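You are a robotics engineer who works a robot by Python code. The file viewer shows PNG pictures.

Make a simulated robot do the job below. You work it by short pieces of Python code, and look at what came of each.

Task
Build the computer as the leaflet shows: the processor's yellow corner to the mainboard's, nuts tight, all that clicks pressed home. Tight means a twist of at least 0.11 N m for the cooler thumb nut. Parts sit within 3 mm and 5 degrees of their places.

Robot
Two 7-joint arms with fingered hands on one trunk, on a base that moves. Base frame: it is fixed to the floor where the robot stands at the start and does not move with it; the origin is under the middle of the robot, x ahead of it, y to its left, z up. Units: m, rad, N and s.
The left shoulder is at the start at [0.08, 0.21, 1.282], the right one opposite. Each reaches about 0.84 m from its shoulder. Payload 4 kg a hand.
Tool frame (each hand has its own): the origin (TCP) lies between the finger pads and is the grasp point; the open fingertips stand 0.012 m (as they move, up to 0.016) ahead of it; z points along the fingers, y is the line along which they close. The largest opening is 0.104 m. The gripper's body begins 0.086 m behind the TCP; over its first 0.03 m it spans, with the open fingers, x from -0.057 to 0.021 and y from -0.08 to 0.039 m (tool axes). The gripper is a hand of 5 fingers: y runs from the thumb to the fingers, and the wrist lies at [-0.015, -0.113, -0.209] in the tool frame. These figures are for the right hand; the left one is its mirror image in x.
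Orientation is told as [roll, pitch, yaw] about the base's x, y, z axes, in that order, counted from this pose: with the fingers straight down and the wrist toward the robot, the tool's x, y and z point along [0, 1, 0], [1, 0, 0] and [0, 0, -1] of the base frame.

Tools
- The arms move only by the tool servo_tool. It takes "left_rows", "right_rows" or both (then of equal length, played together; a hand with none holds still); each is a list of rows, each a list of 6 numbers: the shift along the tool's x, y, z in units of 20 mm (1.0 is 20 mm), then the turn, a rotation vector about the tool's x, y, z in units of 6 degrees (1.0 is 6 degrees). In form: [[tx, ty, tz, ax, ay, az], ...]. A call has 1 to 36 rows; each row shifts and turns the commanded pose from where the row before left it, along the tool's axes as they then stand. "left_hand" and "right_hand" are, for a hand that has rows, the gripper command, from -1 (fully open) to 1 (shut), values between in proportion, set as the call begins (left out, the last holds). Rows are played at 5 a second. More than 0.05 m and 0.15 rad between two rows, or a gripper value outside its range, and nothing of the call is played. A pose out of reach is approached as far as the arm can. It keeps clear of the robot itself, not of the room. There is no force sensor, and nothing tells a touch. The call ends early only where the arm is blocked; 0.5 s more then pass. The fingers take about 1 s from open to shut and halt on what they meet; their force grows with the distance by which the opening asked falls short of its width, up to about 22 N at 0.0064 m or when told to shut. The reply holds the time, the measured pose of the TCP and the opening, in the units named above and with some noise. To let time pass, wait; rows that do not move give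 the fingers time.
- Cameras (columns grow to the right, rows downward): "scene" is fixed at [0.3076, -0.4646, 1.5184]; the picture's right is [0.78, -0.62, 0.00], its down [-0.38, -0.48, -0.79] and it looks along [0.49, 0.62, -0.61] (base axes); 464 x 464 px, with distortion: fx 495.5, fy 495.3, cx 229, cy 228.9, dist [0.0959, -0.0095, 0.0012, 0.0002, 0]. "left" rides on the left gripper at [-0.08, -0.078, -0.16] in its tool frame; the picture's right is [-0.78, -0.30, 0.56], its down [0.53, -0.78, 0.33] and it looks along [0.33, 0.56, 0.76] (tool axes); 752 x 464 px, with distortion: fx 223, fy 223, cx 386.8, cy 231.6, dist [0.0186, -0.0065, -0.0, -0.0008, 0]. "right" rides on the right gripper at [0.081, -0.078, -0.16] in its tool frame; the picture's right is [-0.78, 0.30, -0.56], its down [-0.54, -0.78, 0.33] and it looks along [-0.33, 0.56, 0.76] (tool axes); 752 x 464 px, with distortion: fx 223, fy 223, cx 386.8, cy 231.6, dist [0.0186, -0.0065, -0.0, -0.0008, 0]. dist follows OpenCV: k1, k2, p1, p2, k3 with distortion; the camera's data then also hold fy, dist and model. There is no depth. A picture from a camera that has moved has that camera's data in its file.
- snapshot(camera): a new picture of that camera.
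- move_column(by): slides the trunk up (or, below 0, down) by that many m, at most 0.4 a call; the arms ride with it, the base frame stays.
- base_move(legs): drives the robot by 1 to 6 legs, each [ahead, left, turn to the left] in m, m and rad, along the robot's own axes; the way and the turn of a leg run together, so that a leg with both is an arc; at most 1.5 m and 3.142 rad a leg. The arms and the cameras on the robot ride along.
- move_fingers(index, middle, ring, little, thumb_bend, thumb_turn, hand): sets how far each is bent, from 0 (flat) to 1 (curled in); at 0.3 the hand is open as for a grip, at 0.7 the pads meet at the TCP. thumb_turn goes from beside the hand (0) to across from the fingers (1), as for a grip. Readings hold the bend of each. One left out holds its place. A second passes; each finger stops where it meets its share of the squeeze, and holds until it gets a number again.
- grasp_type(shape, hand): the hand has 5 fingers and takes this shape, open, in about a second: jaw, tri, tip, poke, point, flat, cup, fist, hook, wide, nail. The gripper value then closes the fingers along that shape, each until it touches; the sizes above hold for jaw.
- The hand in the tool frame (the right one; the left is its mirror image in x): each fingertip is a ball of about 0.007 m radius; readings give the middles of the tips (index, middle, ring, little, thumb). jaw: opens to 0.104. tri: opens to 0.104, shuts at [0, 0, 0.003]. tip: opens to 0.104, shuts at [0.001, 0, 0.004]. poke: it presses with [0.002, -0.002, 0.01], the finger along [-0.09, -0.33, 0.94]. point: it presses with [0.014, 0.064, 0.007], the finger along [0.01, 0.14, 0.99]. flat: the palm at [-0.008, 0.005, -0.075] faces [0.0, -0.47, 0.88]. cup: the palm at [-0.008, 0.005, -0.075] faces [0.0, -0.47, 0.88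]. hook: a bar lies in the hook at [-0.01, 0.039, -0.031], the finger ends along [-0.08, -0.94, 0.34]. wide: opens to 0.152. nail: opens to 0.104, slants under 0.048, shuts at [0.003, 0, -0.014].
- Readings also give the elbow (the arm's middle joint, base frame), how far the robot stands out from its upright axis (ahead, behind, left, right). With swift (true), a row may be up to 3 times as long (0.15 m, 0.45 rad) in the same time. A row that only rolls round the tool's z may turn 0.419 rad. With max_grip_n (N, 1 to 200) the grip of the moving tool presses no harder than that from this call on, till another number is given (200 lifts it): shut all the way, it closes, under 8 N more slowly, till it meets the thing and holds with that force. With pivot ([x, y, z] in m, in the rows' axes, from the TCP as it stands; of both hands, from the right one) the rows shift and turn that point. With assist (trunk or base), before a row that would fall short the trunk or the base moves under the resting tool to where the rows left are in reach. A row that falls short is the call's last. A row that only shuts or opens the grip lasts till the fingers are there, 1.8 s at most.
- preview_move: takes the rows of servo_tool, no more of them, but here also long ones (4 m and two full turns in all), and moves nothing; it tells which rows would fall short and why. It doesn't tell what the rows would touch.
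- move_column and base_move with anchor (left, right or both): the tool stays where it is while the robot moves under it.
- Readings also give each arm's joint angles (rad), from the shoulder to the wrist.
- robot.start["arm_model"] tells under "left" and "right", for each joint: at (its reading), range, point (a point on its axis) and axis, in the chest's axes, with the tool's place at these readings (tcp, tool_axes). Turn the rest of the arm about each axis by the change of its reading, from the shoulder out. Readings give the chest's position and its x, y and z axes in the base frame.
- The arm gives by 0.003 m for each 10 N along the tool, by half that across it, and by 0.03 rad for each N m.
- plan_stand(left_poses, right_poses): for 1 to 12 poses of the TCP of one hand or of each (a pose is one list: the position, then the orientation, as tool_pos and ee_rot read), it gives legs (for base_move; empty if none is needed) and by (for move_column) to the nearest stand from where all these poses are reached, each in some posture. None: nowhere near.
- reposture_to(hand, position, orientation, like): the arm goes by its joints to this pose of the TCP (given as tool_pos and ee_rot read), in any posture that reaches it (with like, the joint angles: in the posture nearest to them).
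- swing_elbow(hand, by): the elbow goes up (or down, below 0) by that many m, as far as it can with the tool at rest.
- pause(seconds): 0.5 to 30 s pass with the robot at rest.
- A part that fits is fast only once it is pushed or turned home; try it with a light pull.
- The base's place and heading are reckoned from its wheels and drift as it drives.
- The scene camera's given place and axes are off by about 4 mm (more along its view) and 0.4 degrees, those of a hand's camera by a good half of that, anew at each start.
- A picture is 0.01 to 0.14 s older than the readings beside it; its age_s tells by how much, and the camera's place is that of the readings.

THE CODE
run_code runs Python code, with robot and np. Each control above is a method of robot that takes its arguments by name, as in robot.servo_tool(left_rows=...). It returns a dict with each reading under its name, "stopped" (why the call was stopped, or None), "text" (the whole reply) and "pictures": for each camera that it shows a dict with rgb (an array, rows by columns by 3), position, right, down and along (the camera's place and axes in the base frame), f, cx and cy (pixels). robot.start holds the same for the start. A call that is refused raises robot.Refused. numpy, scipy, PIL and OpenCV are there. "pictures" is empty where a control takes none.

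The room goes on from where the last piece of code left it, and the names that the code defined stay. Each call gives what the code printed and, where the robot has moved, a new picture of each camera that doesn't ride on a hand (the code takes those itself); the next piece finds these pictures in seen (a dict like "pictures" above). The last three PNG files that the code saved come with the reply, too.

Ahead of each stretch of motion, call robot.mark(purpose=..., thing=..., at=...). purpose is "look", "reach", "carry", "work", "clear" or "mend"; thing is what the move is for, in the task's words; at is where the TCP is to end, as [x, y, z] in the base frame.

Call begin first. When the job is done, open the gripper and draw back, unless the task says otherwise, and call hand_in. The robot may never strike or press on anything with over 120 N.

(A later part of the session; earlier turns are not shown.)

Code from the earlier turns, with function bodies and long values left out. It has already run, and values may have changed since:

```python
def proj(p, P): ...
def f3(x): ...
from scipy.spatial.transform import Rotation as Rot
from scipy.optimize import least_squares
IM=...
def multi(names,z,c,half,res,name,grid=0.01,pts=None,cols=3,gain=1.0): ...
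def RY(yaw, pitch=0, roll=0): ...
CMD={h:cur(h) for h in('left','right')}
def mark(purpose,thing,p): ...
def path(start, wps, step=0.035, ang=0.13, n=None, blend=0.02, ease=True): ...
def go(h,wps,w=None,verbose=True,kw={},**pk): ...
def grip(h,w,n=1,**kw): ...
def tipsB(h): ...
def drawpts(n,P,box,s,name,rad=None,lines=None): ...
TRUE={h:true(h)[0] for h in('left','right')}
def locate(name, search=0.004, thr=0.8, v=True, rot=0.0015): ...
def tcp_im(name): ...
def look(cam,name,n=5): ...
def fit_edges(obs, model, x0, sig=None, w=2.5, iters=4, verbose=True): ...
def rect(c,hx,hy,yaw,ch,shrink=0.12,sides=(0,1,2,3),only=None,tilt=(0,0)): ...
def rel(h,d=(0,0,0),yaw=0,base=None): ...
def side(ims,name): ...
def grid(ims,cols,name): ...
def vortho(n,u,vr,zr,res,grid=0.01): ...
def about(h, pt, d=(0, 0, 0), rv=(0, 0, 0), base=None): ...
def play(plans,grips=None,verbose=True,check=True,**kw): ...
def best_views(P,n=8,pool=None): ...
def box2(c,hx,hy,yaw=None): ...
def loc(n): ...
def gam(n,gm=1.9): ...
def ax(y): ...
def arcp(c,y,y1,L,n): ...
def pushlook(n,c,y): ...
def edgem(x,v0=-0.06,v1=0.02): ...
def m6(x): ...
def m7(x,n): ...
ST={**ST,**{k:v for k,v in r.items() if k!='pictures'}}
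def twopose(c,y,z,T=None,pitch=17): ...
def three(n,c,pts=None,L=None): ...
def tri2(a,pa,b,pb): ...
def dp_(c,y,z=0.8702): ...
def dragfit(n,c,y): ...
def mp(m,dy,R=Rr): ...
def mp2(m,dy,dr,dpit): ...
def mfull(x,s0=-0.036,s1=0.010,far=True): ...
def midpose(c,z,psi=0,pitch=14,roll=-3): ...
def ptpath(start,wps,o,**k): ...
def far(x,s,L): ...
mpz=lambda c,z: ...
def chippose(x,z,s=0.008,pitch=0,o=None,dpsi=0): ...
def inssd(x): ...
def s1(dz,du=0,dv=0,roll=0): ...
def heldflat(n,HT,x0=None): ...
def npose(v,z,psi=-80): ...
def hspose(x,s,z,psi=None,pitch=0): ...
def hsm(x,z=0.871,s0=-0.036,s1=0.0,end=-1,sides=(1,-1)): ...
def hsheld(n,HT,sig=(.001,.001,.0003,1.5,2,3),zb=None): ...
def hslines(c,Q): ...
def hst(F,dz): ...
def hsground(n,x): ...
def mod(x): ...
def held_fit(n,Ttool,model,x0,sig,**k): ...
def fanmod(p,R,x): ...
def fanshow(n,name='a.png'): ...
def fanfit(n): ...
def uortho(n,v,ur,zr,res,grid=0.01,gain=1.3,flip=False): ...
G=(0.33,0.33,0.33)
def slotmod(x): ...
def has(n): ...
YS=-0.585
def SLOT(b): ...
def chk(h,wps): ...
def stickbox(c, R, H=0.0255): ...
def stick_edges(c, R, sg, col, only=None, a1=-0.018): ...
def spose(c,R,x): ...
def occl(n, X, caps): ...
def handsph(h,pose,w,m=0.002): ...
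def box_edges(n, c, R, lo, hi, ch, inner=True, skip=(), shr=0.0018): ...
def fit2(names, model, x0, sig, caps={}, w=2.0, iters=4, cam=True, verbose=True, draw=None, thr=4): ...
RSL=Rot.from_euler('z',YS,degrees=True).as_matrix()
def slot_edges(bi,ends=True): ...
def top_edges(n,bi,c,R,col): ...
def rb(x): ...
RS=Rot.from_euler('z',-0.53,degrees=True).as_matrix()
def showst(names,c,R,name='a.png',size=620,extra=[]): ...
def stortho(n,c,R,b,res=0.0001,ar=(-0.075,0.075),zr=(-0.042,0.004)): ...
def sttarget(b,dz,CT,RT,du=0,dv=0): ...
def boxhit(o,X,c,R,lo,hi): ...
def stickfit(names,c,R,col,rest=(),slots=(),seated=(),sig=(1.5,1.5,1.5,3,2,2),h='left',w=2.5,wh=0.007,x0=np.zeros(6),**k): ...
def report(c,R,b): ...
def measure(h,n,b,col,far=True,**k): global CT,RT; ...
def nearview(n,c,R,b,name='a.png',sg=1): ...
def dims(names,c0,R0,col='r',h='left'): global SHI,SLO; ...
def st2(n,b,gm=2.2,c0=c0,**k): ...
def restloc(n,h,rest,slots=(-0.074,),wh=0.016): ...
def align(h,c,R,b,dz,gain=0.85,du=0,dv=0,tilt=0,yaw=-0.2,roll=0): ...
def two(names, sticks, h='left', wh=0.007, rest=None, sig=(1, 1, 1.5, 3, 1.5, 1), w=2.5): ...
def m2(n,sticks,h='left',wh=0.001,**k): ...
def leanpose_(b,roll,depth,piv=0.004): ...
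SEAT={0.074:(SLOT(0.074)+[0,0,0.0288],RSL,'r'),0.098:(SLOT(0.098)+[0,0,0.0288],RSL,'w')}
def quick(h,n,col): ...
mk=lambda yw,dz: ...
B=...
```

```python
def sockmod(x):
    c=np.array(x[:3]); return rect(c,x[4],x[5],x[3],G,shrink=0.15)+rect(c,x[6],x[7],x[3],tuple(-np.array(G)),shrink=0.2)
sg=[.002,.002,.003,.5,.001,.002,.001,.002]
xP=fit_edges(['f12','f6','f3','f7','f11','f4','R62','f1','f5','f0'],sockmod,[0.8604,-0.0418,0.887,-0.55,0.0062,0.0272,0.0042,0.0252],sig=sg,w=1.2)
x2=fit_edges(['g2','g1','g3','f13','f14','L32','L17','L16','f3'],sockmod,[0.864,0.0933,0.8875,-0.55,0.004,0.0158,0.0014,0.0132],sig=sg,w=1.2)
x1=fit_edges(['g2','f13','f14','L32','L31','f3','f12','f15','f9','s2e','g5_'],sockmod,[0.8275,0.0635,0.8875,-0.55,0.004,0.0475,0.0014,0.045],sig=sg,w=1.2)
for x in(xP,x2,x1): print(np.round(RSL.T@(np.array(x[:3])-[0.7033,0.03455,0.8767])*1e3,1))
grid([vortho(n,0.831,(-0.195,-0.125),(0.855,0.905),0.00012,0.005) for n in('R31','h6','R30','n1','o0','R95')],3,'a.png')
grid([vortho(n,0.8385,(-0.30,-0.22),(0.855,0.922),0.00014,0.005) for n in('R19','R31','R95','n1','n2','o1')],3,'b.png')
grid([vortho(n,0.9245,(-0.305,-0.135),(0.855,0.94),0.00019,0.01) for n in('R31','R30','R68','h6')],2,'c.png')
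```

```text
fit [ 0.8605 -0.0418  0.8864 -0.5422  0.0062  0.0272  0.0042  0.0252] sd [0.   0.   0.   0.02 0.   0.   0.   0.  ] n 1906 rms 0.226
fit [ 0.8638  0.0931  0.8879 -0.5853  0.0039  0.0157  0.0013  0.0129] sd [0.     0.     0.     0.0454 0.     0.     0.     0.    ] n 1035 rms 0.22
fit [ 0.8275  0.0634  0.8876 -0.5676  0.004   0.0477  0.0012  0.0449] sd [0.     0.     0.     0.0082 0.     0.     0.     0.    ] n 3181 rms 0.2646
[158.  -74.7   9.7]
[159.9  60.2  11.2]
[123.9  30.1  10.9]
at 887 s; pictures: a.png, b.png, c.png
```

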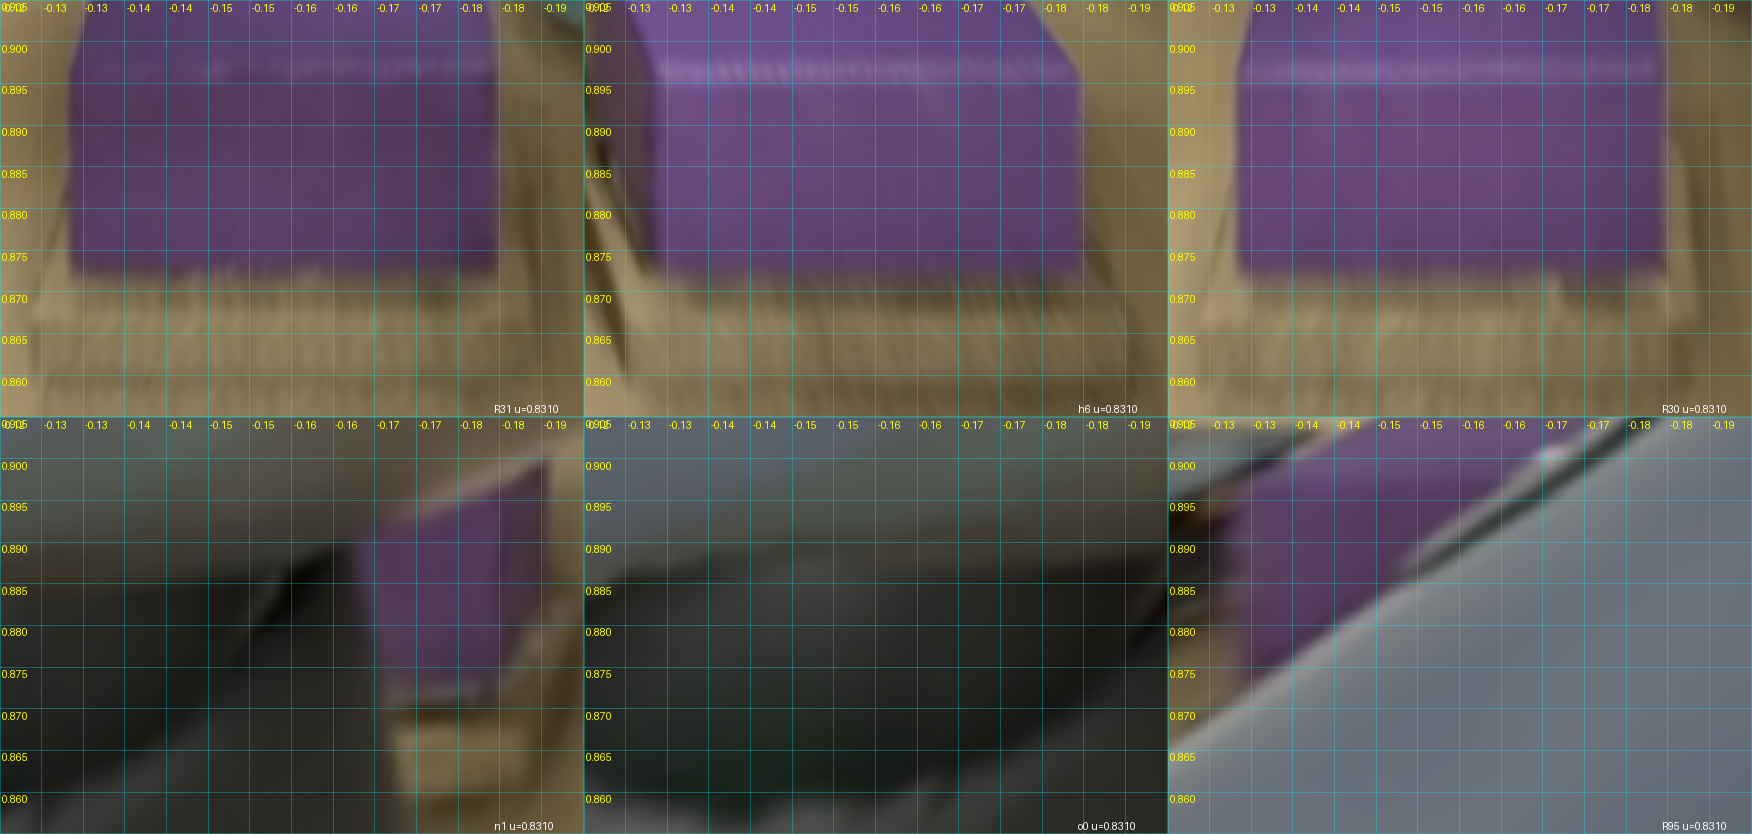

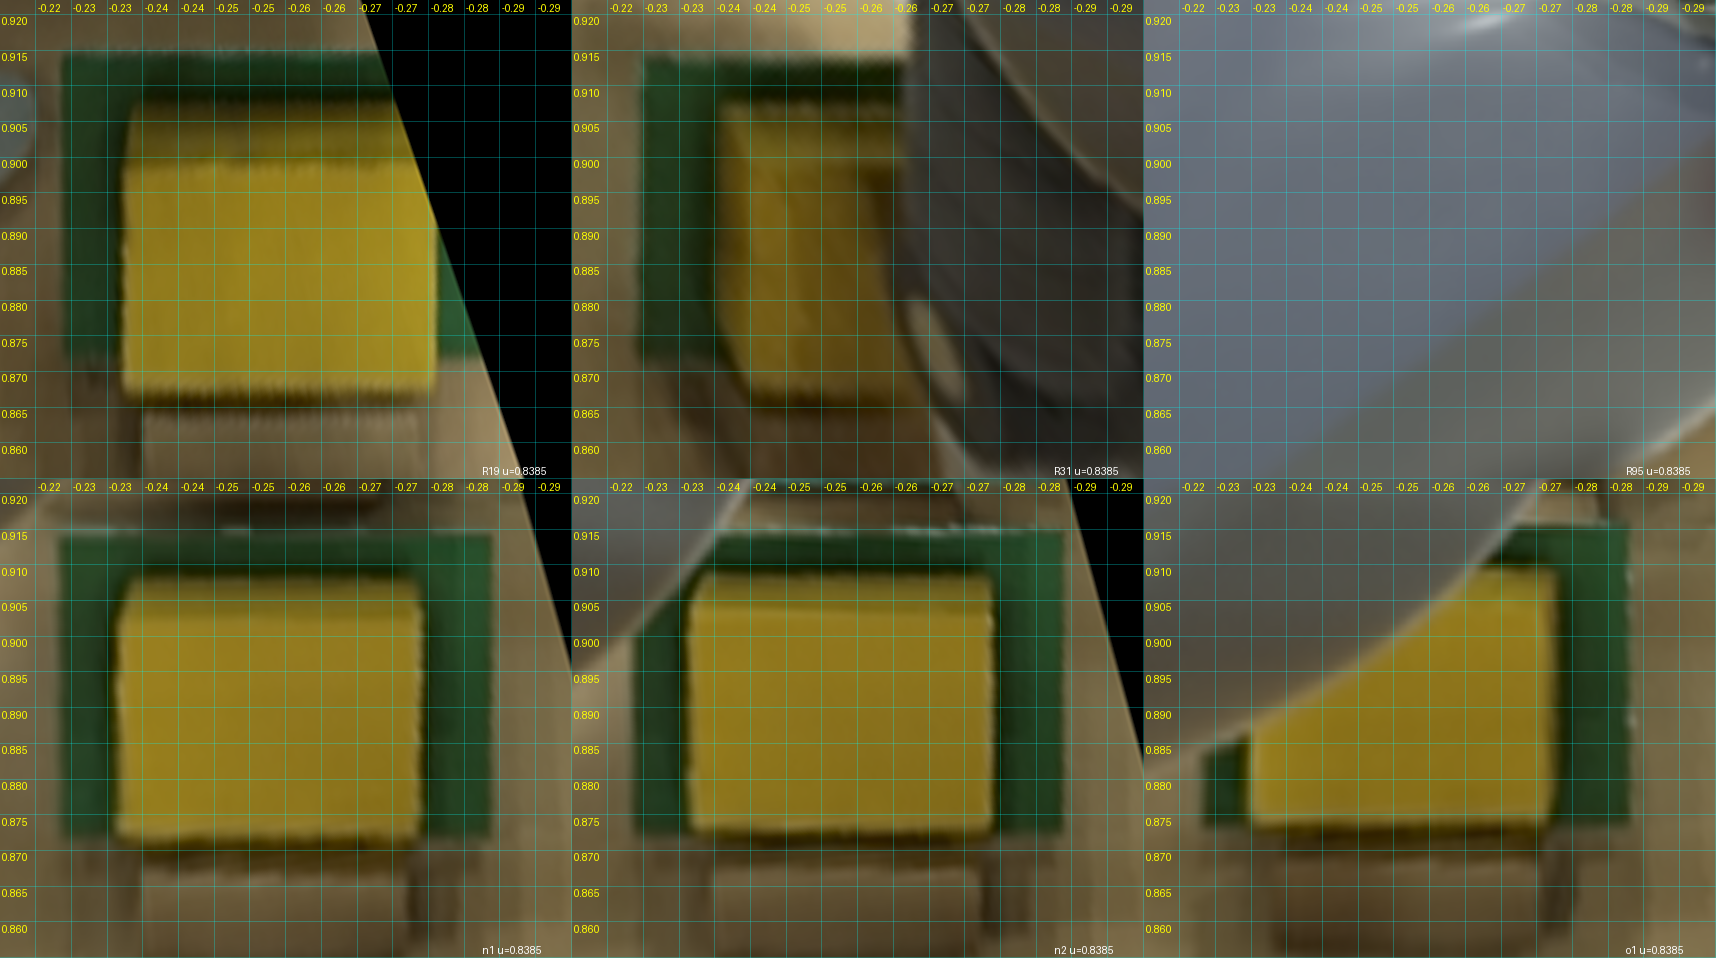

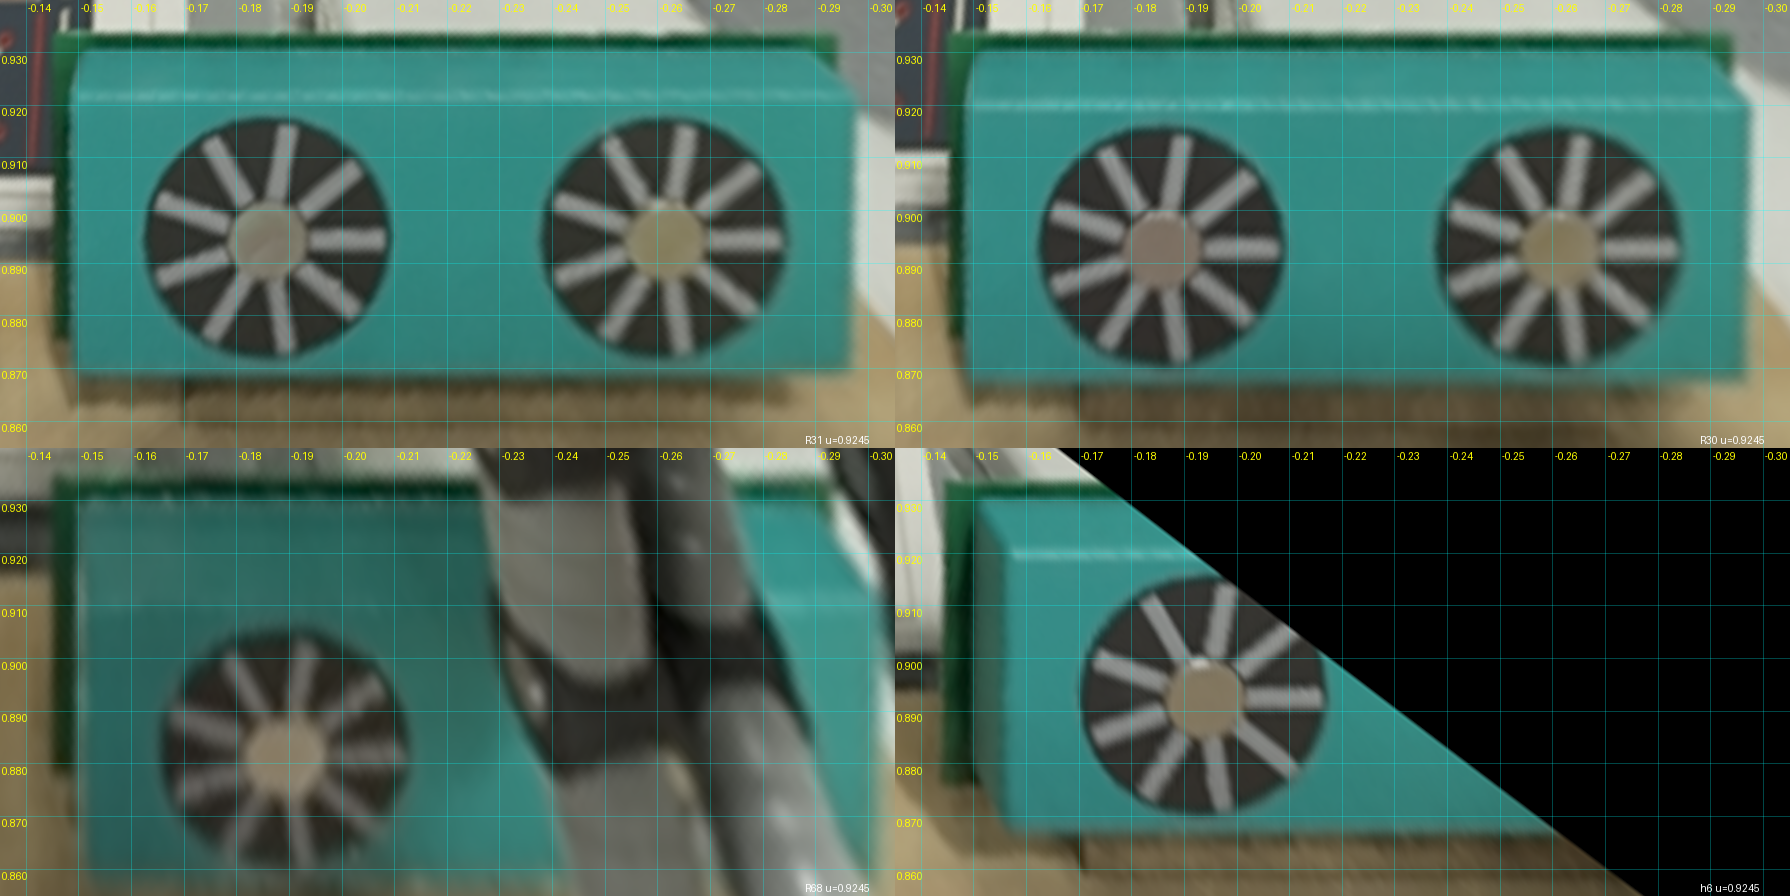

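```python
SOCK={'power':(np.array([0.8605,-0.0418,0.8865]),(0.0062,0.0272,0.0042,0.0252)),'s2':(np.array([0.8638,0.0931,0.8878]),(0.0039,0.0157,0.0013,0.0129)),'s1':(np.array([0.8275,0.0634,0.8877]),(0.004,0.0477,0.0012,0.0449))}
PUR=(0.1,-0.75,0.75); YEL=(0.5,0.3,-0.8); GRN=(-0.9,0.8,0); TEAL=(-0.8,0.3,0.5)
# boxes: (lo,hi,channel); origin on the top edge, in the plane of the blade
PARTS={'plug':dict(boxes=[([-0.0074,-0.0256,-0.024],[0.0074,0.0256,0],PUR)],H=0.035,hl=0.0247,ht=0.0037),
 'card':dict(boxes=[([-0.0008,-0.030,-0.042],[0.0008,0.030,0],GRN),([-0.0098,-0.020,-0.037],[-0.0008,0.020,-0.006],YEL)],H=0.053,hl=0.0125,ht=0.0008),
 'gpu':dict(boxes=[([-0.0008,-0.075,-0.058],[0.0008,0.075,0],GRN),([-0.0158,-0.069,-0.053],[-0.0008,0.069,-0.003],TEAL)],H=0.072,hl=0.0445,ht=0.0008)}
def part_edges(n,bi,c,R,boxes):
    E=[]; o=IM[n]['position']
    for i,(lo,hi,ch) in enumerate(boxes):
        for key,P0,P1,ch_,out in box_edges(n,c,R,lo,hi,ch,inner=False,shr=0.002):
            L=np.linalg.norm(P1-P0)
            if hi[key[0]]-lo[key[0]]<0.006: continue
            m=max(1,int(L/0.008)); ts=np.linspace(0,1,m+1)
            for a,b in zip(ts[:-1],ts[1:]):
                A,Bq=P0+(P1-P0)*a,P0+(P1-P0)*b; X=c+np.array([A,Bq])@R.T
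                if any(j!=i and j>i and boxhit(o,X,c,R,np.array(l2)-0.001,np.array(h2)+0.001).any() for j,(l2,h2,_) in enumerate(boxes)): continue
                if len(boxes)>1 and i==1 and boxes[1][2]==TEAL and (A[0]>-0.002 and Bq[0]>-0.002): continue
                E.append((bi,A,Bq,ch,out))
    return E
def part_lines(c,R,part):
    L=[]
    for lo,hi,_ in part['boxes']+[([-part['ht'],-part['hl'],-part['H']],[part['ht'],part['hl'],part['boxes'][0][0][2]],0)]:
        T=np.array([[a,b,hi[2]] for a,b in((lo[0],lo[1]),(lo[0],hi[1]),(hi[0],hi[1]),(hi[0],lo[1]),(lo[0],lo[1]))]); Bm=T.copy(); Bm[:,2]=lo[2]
        L+=[c+T@R.T,c+Bm@R.T]+[c+np.array([T[i],Bm[i]])@R.T for i in range(4)]
    return L
def sock_edges(bi,d):
    E=[]
    for hx,hy,s in((d[0],d[1],1),(d[2],d[3],-1)):
        for e in rect([0,0,0],hx,hy,0,G,shrink=0.15):
            if np.linalg.norm(e[1]-e[0])>0.004: E.append((bi,e[0],e[1],G,e[3]*s))
    return E
def allcaps(n,h=None,wh=0.01):
    C=[handsph(q,IM[n]['tcp'][q],wh if q==h else 0.03,0.002 if q==h else 0.006) for q in('left','right')] if 'tcp' in IM[n] else []
    return np.concatenate(C) if C else None
def showpart(names,c,R,part,name='a.png',size=620,extra=[],gm=1.4):
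    ims=[]
    for n in names:
        L=part_lines(c,R,part); P=proj(IM[n],np.concatenate(L+extra)); m=((P.max(0)+P.min(0))/2).astype(int); hw=int((P.max(0)-P.min(0)).max()/2)+8; s=max(1,size//(2*hw)); gam(n,gm)
        ims.append(drawpts('_g',None,(max(0,m[0]-hw),max(0,m[1]-hw),m[0]+hw,m[1]+hw),s,None,lines=L+extra))
    side(ims,name)
def dimfit(part,names,c0,which):
    P=PARTS[part]; base=[(np.array(lo),np.array(hi),ch) for lo,hi,ch in P['boxes']]; x=np.zeros(6+len(which))
    # dimension changes are modelled as shifts of single faces: one pseudo body per edge set
    for it in range(3):
        def boxes(x):
            Bx=[(lo.copy(),hi.copy(),ch) for lo,hi,ch in base]
            for v,ws in zip(x[6:],which):
                for i,s,k,g in ws: Bx[i][s][k]+=g*v*1e-3
            return Bx
        c,R=spose(c0,RS,x); Bx=boxes(x)
        fit2(names,{'bodies':lambda y:[spose(c,R,y)],'edges':lambda n,B:part_edges(n,0,*B[0],Bx)},np.zeros(6),[1e-3]*6,caps={n:allcaps(n) for n in names},cam=False,verbose=False,iters=1,w=2)
        M=fit2.M
        def res(y):
            c,R=spose(c0,RS,y); By=boxes(y); r=[]
            for n in names:
                m=M[n]
                if not len(m): continue
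                Pl=m[:,1:4].copy(); Q=Pl.copy()
                for (lo,hi,_),(l2,h2,_) in zip(Bx,By):
                    ins=((Pl>=lo-1e-7)&(Pl<=hi+1e-7)).all(1)&(((np.abs(Pl-lo)<1e-7)|(np.abs(Pl-hi)<1e-7)).sum(1)>=2); Q[ins]=l2+(Pl[ins]-lo)/(hi-lo)*(h2-l2)
                e=((proj(IM[n],c+Q@R.T)-m[:,4:6])*m[:,6:8]).sum(1)/0.4; r.append(e/(1+e**2)**0.4)
            return np.r_[np.concatenate(r),y/np.r_[2,2,2,1,1,1,[1.5]*len(which)]]
        x=least_squares(res,x).x
    c,R=spose(c0,RS,x); P['boxes']=[(lo,hi,ch) for lo,hi,ch in boxes(x)]; print(part,f3(c),np.round(x,2),[(f3(lo),f3(hi)) for lo,hi,_ in P['boxes']],{n:len(M[n]) for n in names}); return c,R
RP={}
RP['plug']=dimfit('plug',['f5','R62','R31','R30','h6','h3','f1','c10','R61','f6'],np.array([0.8385,-0.159,0.896]),[[(0,0,0,-1),(0,1,0,1)],[(0,0,1,-1),(0,1,1,1)],[(0,0,2,-1)]])
showpart(['f5','R31','h6'],*RP['plug'],PARTS['plug'],'a.png')
RP['card']=dimfit('card',['R19','R21','R18','n1','n2','n1o','n3','R31'],np.array([0.8392,-0.2587,0.914]),[[(0,0,1,-1),(0,1,1,1)],[(0,0,2,-1)],[(1,0,0,-1)],[(1,0,1,-1),(1,1,1,1)],[(1,0,2,-1)],[(1,1,2,1)]])
showpart(['R19','n1','n1o'],*RP['card'],PARTS['card'],'b.png')
RP['gpu']=dimfit('gpu',['R31','R30','R68','h6','R61','n1o','R18','f5'],np.array([0.9255,-0.2195,0.933]),[[(0,0,1,-1),(0,1,1,1)],[(0,0,2,-1)],[(1,0,0,-1)],[(1,0,1,-1),(1,1,1,1)],[(1,0,2,-1)],[(1,1,2,1)]])
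showpart(['R31','R61','n1o'],*RP['gpu'],PARTS['gpu'],'c.png')
```

```text
plug [ 0.8382 -0.159   0.8962] [-0.26 -0.03  0.22  0.36 -0.19  0.09  0.39  0.2  -0.59] [(array([-0.0078, -0.0258, -0.0234]), array([0.0078, 0.0258, 0.    ]))] {'f5': 141, 'R62': 95, 'R31': 93, 'R30': 85, 'h6': 107, 'h3': 104, 'f1': 105, 'c10': 40, 'R61': 89, 'f6': 3}
card [ 0.8372 -0.259   0.9153] [-2.02 -0.28  1.31  0.16 -0.27  0.73 -0.12 -0.03 -1.76  0.11 -2.23  0.3 ] [(array([-0.0008, -0.0299, -0.042 ]), array([0.0008, 0.0299, 0.    ])), (array([-0.008 , -0.0201, -0.0348]), array([-0.0008,  0.0201, -0.0057]))] {'R19': 131, 'R21': 137, 'R18': 119, 'n1': 122, 'n2': 87, 'n1o': 46, 'n3': 109, 'R31': 47}
gpu [ 0.9259 -0.2196  0.9326] [ 0.43 -0.08 -0.38  0.08 -0.73 -0.01 -0.42 -0.02 -0.26  0.35  0.01  0.64] [(array([-0.0008, -0.0746, -0.058 ]), array([0.0008, 0.0746, 0.    ])), (array([-0.0155, -0.0693, -0.053 ]), array([-0.0008,  0.0693, -0.0024]))] {'R31': 207, 'R30': 183, 'R68': 65, 'h6': 111, 'R61': 101, 'n1o': 94, 'R18': 84, 'f5': 270}
at 887 s; pictures: a.png, b.png, c.png
```

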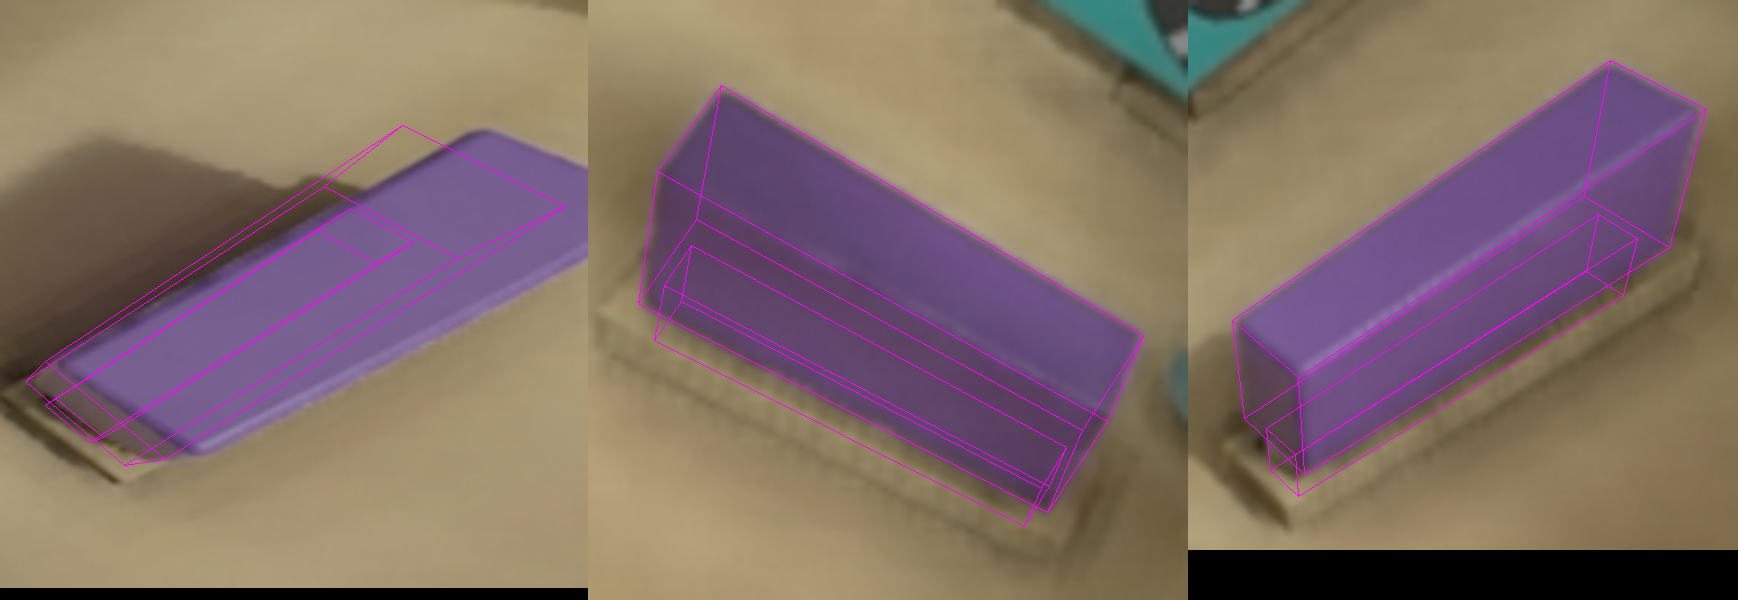

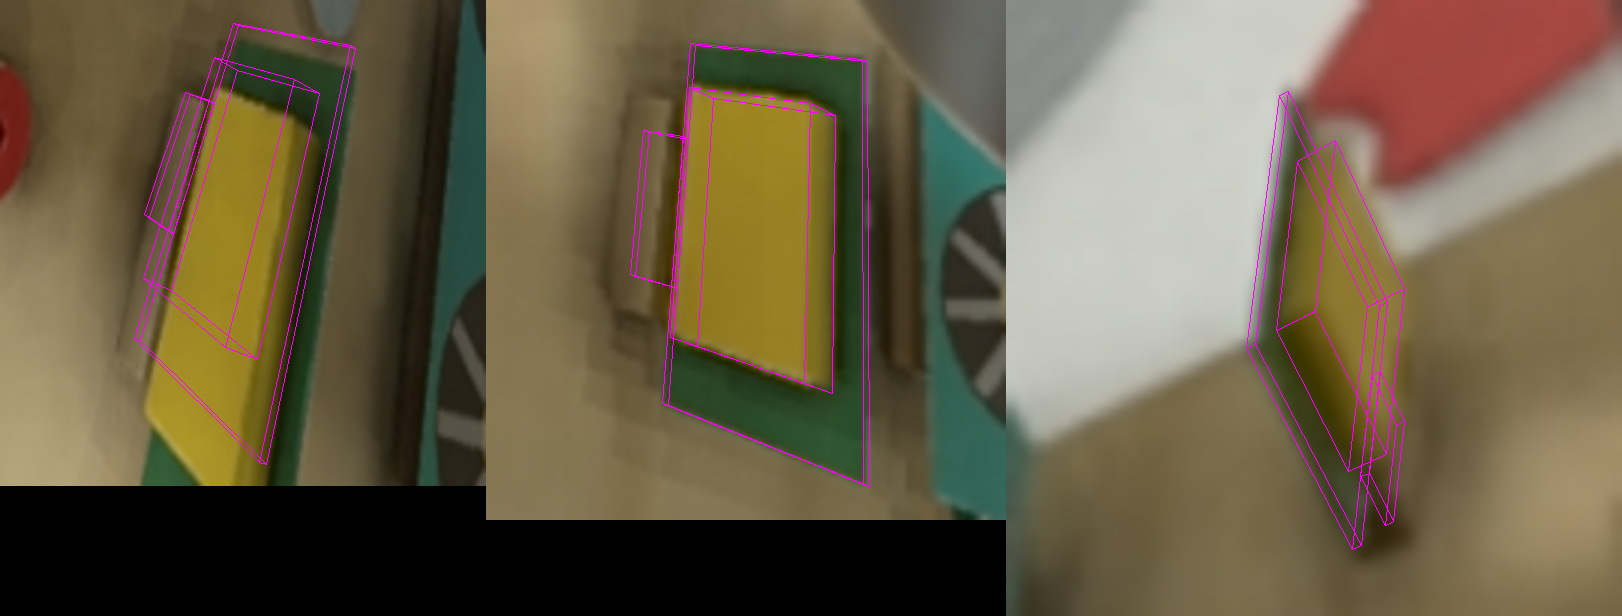

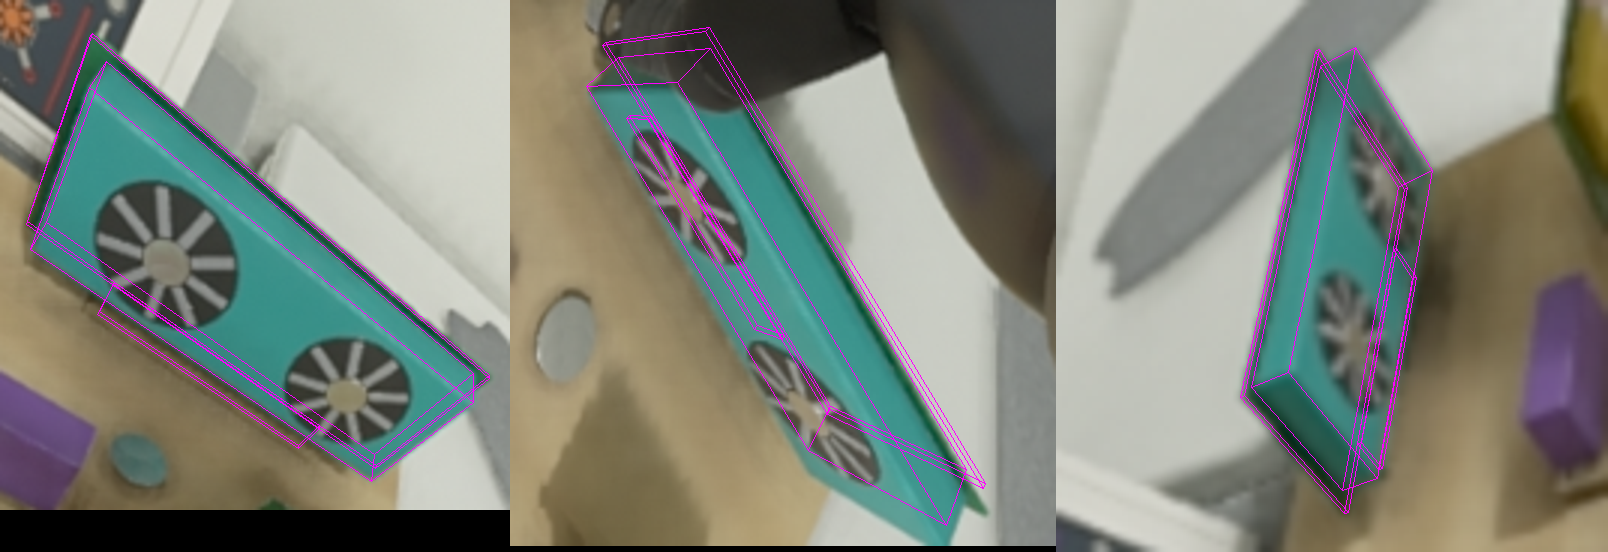

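```python
p0,R0_=CMD['right']
mark('clear','white memory stick',[0.705,-0.063,0.945])
play({'right':[(p0+[0,-0.0003,0.005],R0_),(p0+[0.0003,0.0002,0.011],R0_),(p0+[0.0005,0.0006,0.018],R0_),(p0+[0.002,0,0.034],R0_)]},verbose=False)
RG=RY(-0.45,-2.4)
gp=np.array([0.8382,-0.159,0.8917])
mark('reach','purple plug',gp)
go('right',[([0.74,-0.085,0.955],RY(-0.5,3)),(gp+[-0.008,0.005,0.045],RG),(gp+[0,0,0.022],RG)],w=0.028)
look('right','p0'); TRUE['right']=loc('p0'); look('left','p0o'); loc('p0o'); look('scene','p0s')
def partfit(names,c,R,part,h='right',wh=0.01,socks=(),statics=(),sig=(1.5,1.5,1.5,2,3,3),w=2.5,**k):
    P=PARTS[part]; st=[(RP[q][0],RP[q][1],PARTS[q]) for q in statics]
    def bodies(x): return [spose(c,R,x)]+[(a,b) for a,b,_ in st]+[(SOCK[s][0],RSL) for s in socks]
    def edges(n,B):
        E=part_edges(n,0,*B[0],P['boxes'])
        for i,s in enumerate(st): E+=part_edges(n,1+i,*B[1+i],s[2]['boxes'])
        if IM[n]['cam']!='scene':
            for i,s in enumerate(socks):
                if np.linalg.norm(IM[n]['position']-SOCK[s][0])<0.3: E+=sock_edges(1+len(st)+i,SOCK[s][1])
        return E
    m=0.001; sol=[(i,np.array(lo)-m,np.array(hi)+m) for i,Q in enumerate([P]+[s[2] for s in st]) for lo,hi,_ in Q['boxes']]+[(0,np.array([-P['ht'],-P['hl'],-P['H']])-m,np.array([P['ht'],P['hl'],0])+m)]
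    x=fit2(names,{'bodies':bodies,'edges':edges,'solids':sol},np.zeros(6),sig,caps={n:allcaps(n,h,wh) for n in names},w=w,**k); return spose(c,R,x)
c,R=partfit(['p0','p0o'],*RP['plug'],'plug',wh=0.028,statics=['gpu'],socks=['power'])
TRUE['right']=tcp_im('p0'); print('plug',f3(c),'true',f3(TRUE['right'][0]),np.round((TRUE['right'][0]-CMD['right'][0])*1e3,1)); print(f3(tipsB('right')))
B=two(['p0o'],[(-0.074,*SEAT[-0.074]),(-0.098,*SEAT[-0.098]),(0.074,*SEAT[0.074]),(0.098,*SEAT[0.098])],h='right',wh=0.028,sig=(1,2,0.3,0.01,0.3,0.5)); print([np.round((b[0]-SLOT(q))*1e3,1) for b,q in zip(B,(-0.074,-0.098,0.074,0.098))])
gam('p0',1.4); drawpts('_g',None,(0,0,752,464),2,'a.png',lines=part_lines(c,R,PARTS['plug'])[:1]+part_lines(*RP['card'],PARTS['card'])[:2]);
```

```text
right pos [ 0.837  -0.159   0.9113] rpy [ 0.15 -2.49 -0.33] w 0.0282 cmd-meas [ 1.2 -0.   2.4] [-0.15  0.09 -0.13] t 890.7
fit [-0.28 -0.25  0.64  0.36  0.72 -0.22] sd [0.43 0.42 0.68 1.1  0.73 0.66] {'p0': (214, 0.16), 'p0o': (72, 0.28)}
plug [ 0.838  -0.1593  0.8969] true [ 0.8372 -0.1589  0.9129] [-1.   0.1 -0.8]
[[ 0.8586 -0.1495  0.9109]
 [ 0.8583 -0.1684  0.9102]
 [ 0.8281 -0.1839  0.9675]
 [ 0.8268 -0.1953  0.9749]
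 [ 0.8153 -0.1586  0.9093]]
fit [-0.26  0.17  0.08 -0.   -0.2  -0.19  0.11  0.15  0.11 -0.    0.03  0.24
 -0.38  0.52  0.04 -0.   -0.05 -0.27 -0.44 -0.19  0.2   0.   -0.08 -0.1 ] sd [0.19 0.25 0.28 0.01 0.26 0.22 0.2  0.3  0.29 0.01 0.26 0.25 0.21 0.12
 0.28 0.01 0.29 0.09 0.23 0.11 0.29 0.01 0.29 0.07] {'p0o': (693, 0.11)}
r -0.074 tab near [-0.13  0.18 -7.15] far [-0.13 -0.24 -6.69] rpy [-0.   -0.2  -0.19]
w -0.098 tab near [-0.21  0.27 -6.75] far [-0.21  0.82 -6.82] rpy [-0.    0.03  0.24]
r 0.074 tab near [-0.35  0.83 -7.22] far [-0.35  0.2  -7.1 ] rpy [ 0.   -0.05 -0.27]
w 0.098 tab near [-0.39 -0.07 -7.09] far [-0.39 -0.31 -6.91] rpy [ 0.   -0.08 -0.1 ]
[array([-0.3, -0. , 29.1]), array([-0.2,  0.5, 29.2]), array([-0.4,  0.5, 28.8]), array([-0.4, -0.2, 29. ])]
at 891 s; pictures: scene, a.png
```

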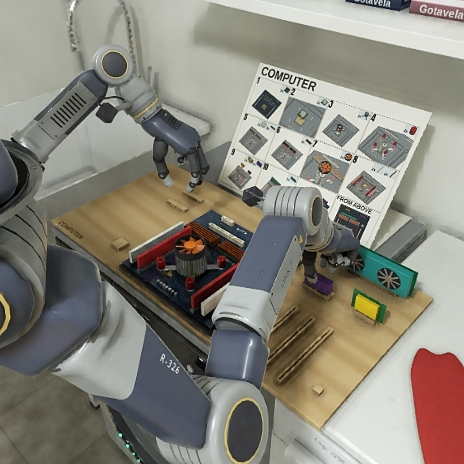

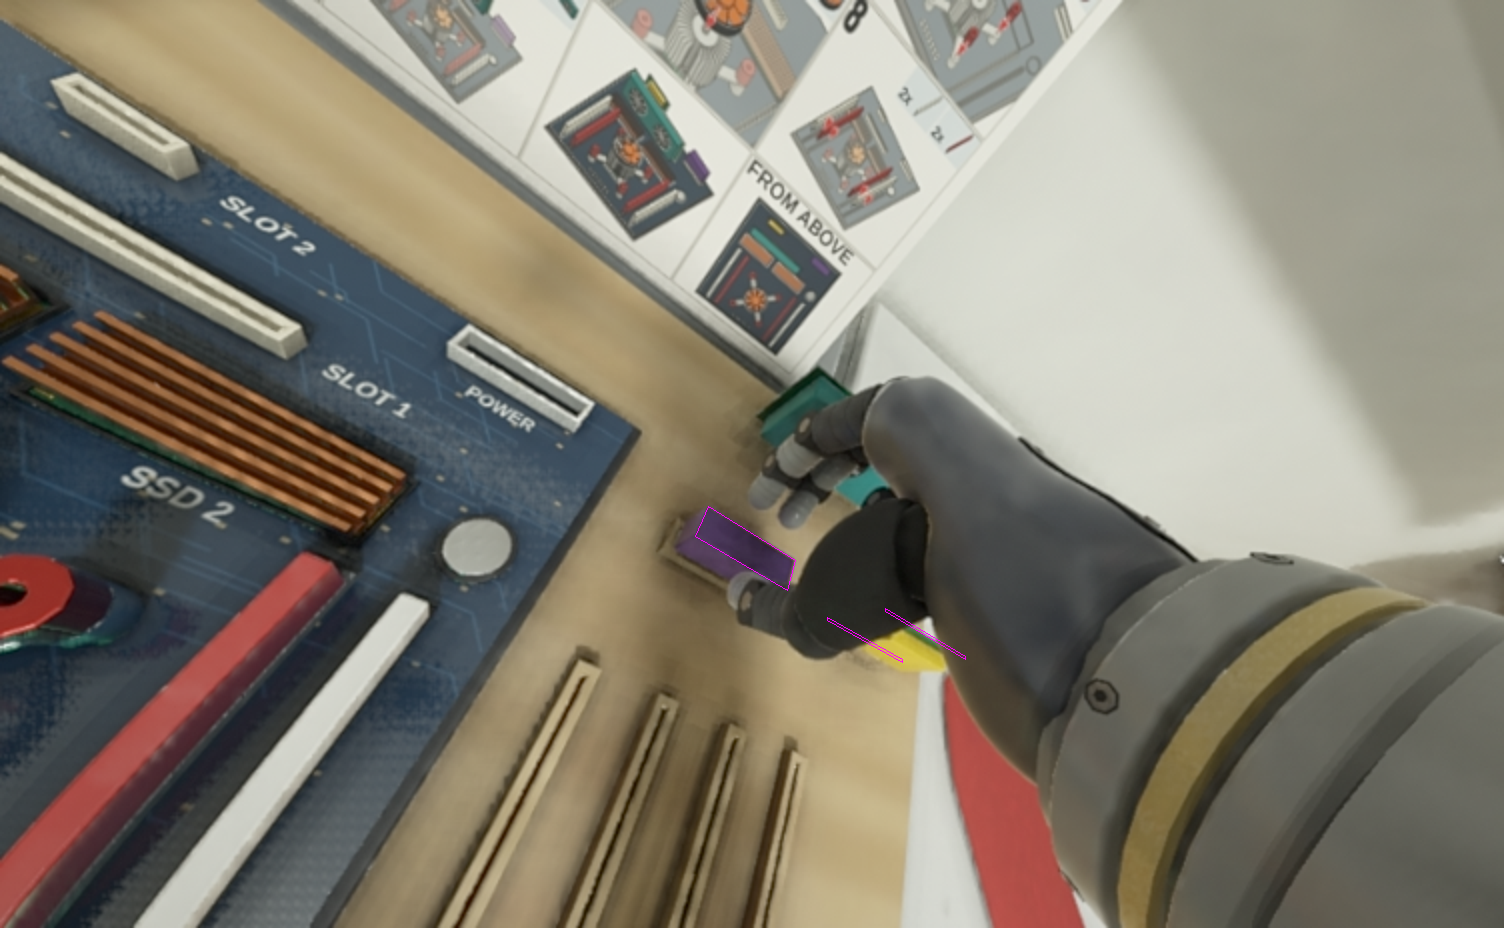

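```python
play({'right':[rel('right',(0.001*min(1,2*f),0,-0.021*f)) for f in(0.25,0.6,0.9,1.0)]},verbose=False)
grip('right',0.0,n=2,max_grip_n=14)
look('right','p1'); TRUE['right']=loc('p1'); p,Rt=TRUE['right']; CT=Rt.T@(RP['plug'][0]-p); RT=Rt.T@RP['plug'][1]; print(f3(p),f3(CT))
mark('carry','purple plug',SOCK['power'][0]+[0,0,0.021])
go('right',[rel('right',(0,0,0.03))],n=4)
def prep_(c,R,part,s):
    P=PARTS[part]; E=[(RSL.T@(c+R@np.array([0,b,-P['H']])-SOCK[s][0]))*1e3-[0,b*1e3,0] for b in(P['hl'],-P['hl'])]
    print('blade left',np.round(E[0],2),'right',np.round(E[1],2),'rpy',np.round(Rot.from_matrix(RSL.T@R).as_euler('xyz',degrees=True),2))
def pmeas(n,part,s,wh,statics=(),socks=None,scene=True,**k):
    global CT,RT
    look('right',n); TRUE['right']=loc(n); look('left',n+'o'); locate(n+'o',v=False); names=[n,n+'o']
    if scene: look('scene',n+'s'); names.append(n+'s')
    p,Rt=tcp_im(n); c,R=partfit(names,p+Rt@CT,Rt@RT,part,wh=wh,socks=[s] if socks is None else socks,statics=statics,**k)
    p,Rt=tcp_im(n); CT=Rt.T@(c-p); RT=Rt.T@R; TRUE['right']=(p,Rt); prep_(c,R,part,s); print('true-cmd',np.round((p-CMD['right'][0])*1e3,1),'w',ST['right_gripper_width'],'CT',np.round(CT*1e3,1)); return c,R
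c,R=pmeas('p2','plug','power',0.012,statics=['gpu'])
showpart(['p2','p2o','p2s'],c,R,PARTS['plug'])
```

```text
right pos [ 0.8384 -0.1589  0.8921] rpy [ 0.15 -2.39 -0.32] w 0.0136 cmd-meas [ 0.8 -0.1  0.6] [-0.15 -0.   -0.14] t 894.4
[ 0.8389 -0.1588  0.8926] [-0.0003 -0.0005 -0.0037]
right pos [ 0.8394 -0.1595  0.923 ] rpy [ 0.22 -2.44 -0.34] w 0.0137 cmd-meas [-0.2  0.5 -0.3] [-0.22  0.04 -0.12] t 895.7
fit [ 1.74  0.7   0.42 -0.62  2.35  0.48] sd [0.61 0.31 0.54 1.16 2.01 1.  ] {'p2': (186, 0.19), 'p2o': (61, 0.3), 'p2s': (84, 0.11)}
blade left [ -19.78 -117.17    5.83] right [ -19.25 -117.16    6.01] rpy [-0.22  2.09  0.61]
true-cmd [ 0.9 -0.   1.1] w 0.0137 CT [ 0.4  1.1 -3.6]
at 896 s; pictures: scene, a.png
```

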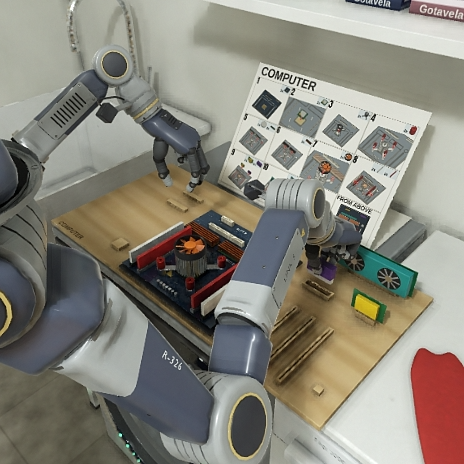

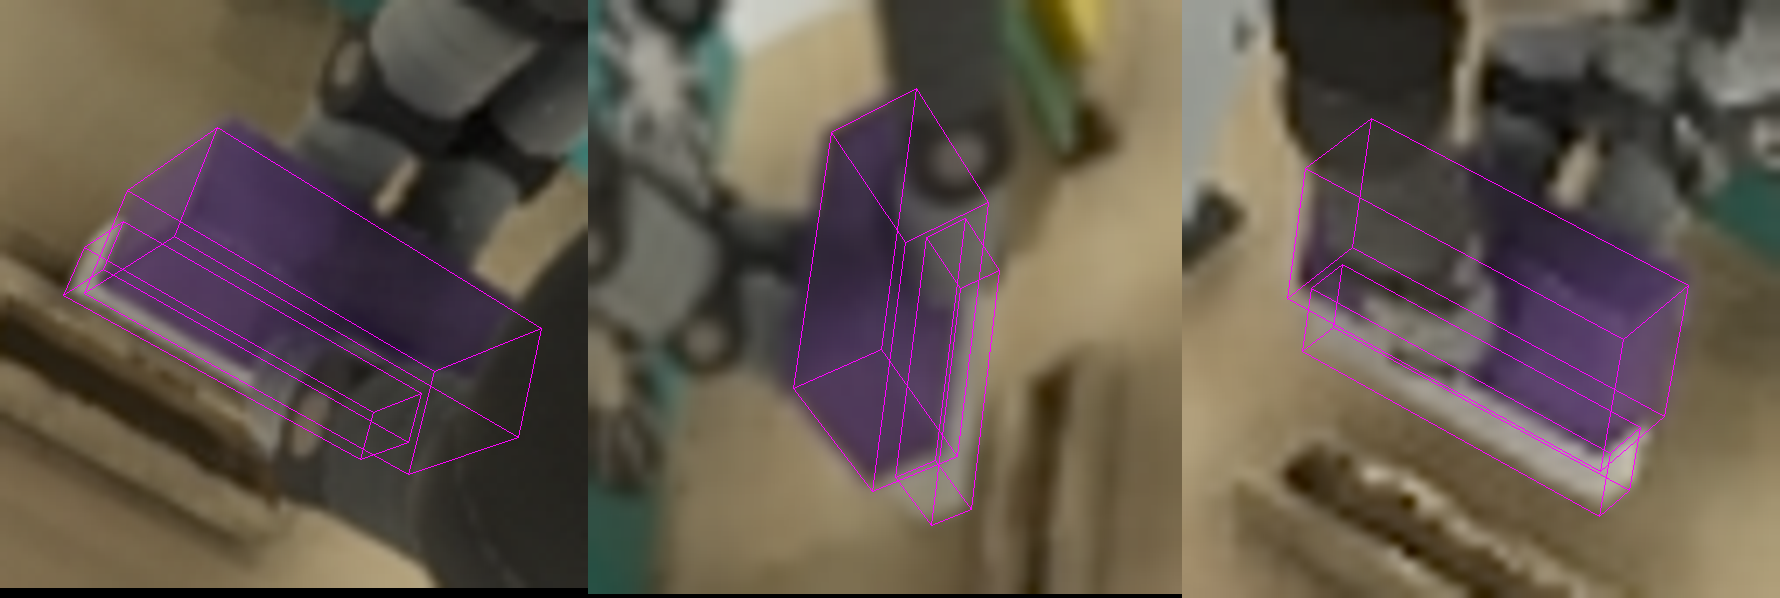

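```python
PUR=(0.6,-1.1,0.5); PARTS['plug']['boxes']=[(lo,hi,PUR) for lo,hi,_ in PARTS['plug']['boxes']]
c,R=partfit(['p2','p2o','p2s'],c+[0.002,0,0],RP['plug'][1],'plug',wh=0.012,socks=['power'],statics=['gpu'],sig=(3,2,2,2,4,3),w=3.5,iters=5)
prep_(c,R,'plug','power'); p,Rt=tcp_im('p2'); CT=Rt.T@(c-p); RT=Rt.T@R; print(f3(CT)); print(np.round(np.array(ST['right_fingertips'])*1e3,1))
showpart(['p2','p2o','p2s'],c,R,PARTS['plug'])
```

```text
fit [-1.35 -0.22  2.3  -0.01  2.58 -0.42] sd [0.5  0.29 0.47 1.   1.39 0.83] {'p2': (189, 0.18), 'p2o': (62, 0.3), 'p2s': (83, 0.15)}
blade left [ -18.94 -117.03    8.37] right [ -19.18 -117.02    8.08] rpy [ 0.34  2.39 -0.26]
[ 0.0002  0.0018 -0.0057]
[[  7.1  14.4   3.5]
 [ -8.8  14.9   3. ]
 [-25.   -4.2 -66.6]
 [-37.6  -5.4 -70.6]
 [ -0.1 -12.2   2.7]]
at 896 s; pictures: a.png
```

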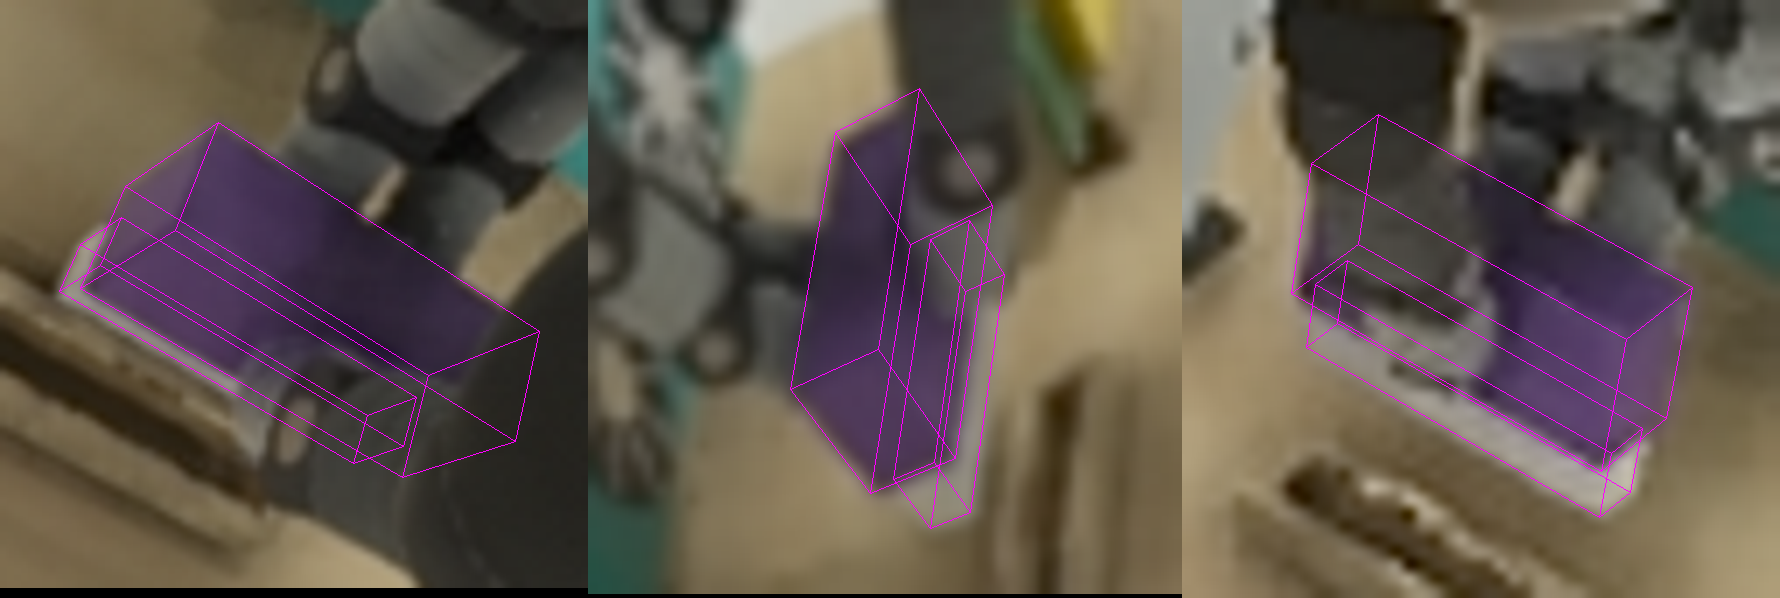

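```python
body=PARTS['plug']['boxes'][0]
PARTS['plug']=dict(boxes=[(np.array([-0.004,-0.025,-0.0353]),np.array([0.004,0.025,-0.022]),(0,0.3,0.7)),body],H=0.0353,hl=0.025,ht=0.004)
c,R=partfit(['p2','p2o','p2s'],c,R,'plug',wh=0.012,socks=['power'],statics=['gpu'],sig=(2,2,2,2,4,3),w=2)
prep_(c,R,'plug','power'); p,Rt=tcp_im('p2'); CT=Rt.T@(c-p); RT=Rt.T@R; print(f3(CT))
def ptarget(part,s,dz):
    Rt=RSL@RT.T; c=SOCK[s][0]+[0,0,PARTS[part]['H']+dz]; return c-Rt@CT,Rt
pT,RTg=ptarget('plug','power',0.003); print(f3(pT))
pl=path(CMD['right'],[([0.845,-0.135,0.938],RTg),(pT+[-0.002,-0.015,0.018],RTg),(pT+[0,0,0.008],RTg),(pT,RTg)],blend=0.012)
print([(round(float(p_[1]),3),round(float((p_+R_@CT)[2]-0.0353),3)) for p_,R_ in pl])
play({'right':pl})
c,R=pmeas('p3','plug','power',0.012,statics=['gpu'])
def sockl(s): return [box2(SOCK[s][0],*SOCK[s][1][:2],YS),box2(SOCK[s][0],*SOCK[s][1][2:],YS)]
showpart(['p3','p3o','p3s'],c,R,PARTS['plug'],extra=sockl('power'))
```

```text
fit [-0.08  0.05  0.14 -0.2   0.11 -0.14] sd [0.36 0.25 0.36 0.7  0.59 0.68] {'p2': (201, 0.19), 'p2o': (71, 0.3), 'p2s': (95, 0.1)}
blade left [ -19.03 -117.09    8.13] right [ -19.39 -117.09    8.02] rpy [ 0.13  2.5  -0.4 ]
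[ 0.0002  0.0018 -0.0059]
[ 0.8592 -0.042   0.9188]
[(-0.15, 0.899), (-0.129, 0.908), (-0.098, 0.908), (-0.066, 0.908), (-0.046, 0.899), (-0.042, 0.889)]
right pos [ 0.86   -0.0422  0.9181] rpy [-0.01 -4.99  0.22] w 0.0137 cmd-meas [-0.8  0.2  0.7] [-0.12  0.15 -0.12] t 897.3
fit [-0.1   0.23  0.99 -0.37  0.79  0.11] sd [0.36 0.24 0.4  0.77 0.63 0.72] {'p3': (52, 0.12), 'p3o': (22, 0.1), 'p3s': (116, 0.13)}
blade left [-0.09  0.18  3.73] right [0.1  0.18 3.93] rpy [-0.23  0.68  0.22]
true-cmd [ 0.6  0.1 -0.1] w 0.0137 CT [ 0.4  1.7 -6.8]
at 897 s; pictures: scene, a.png
```

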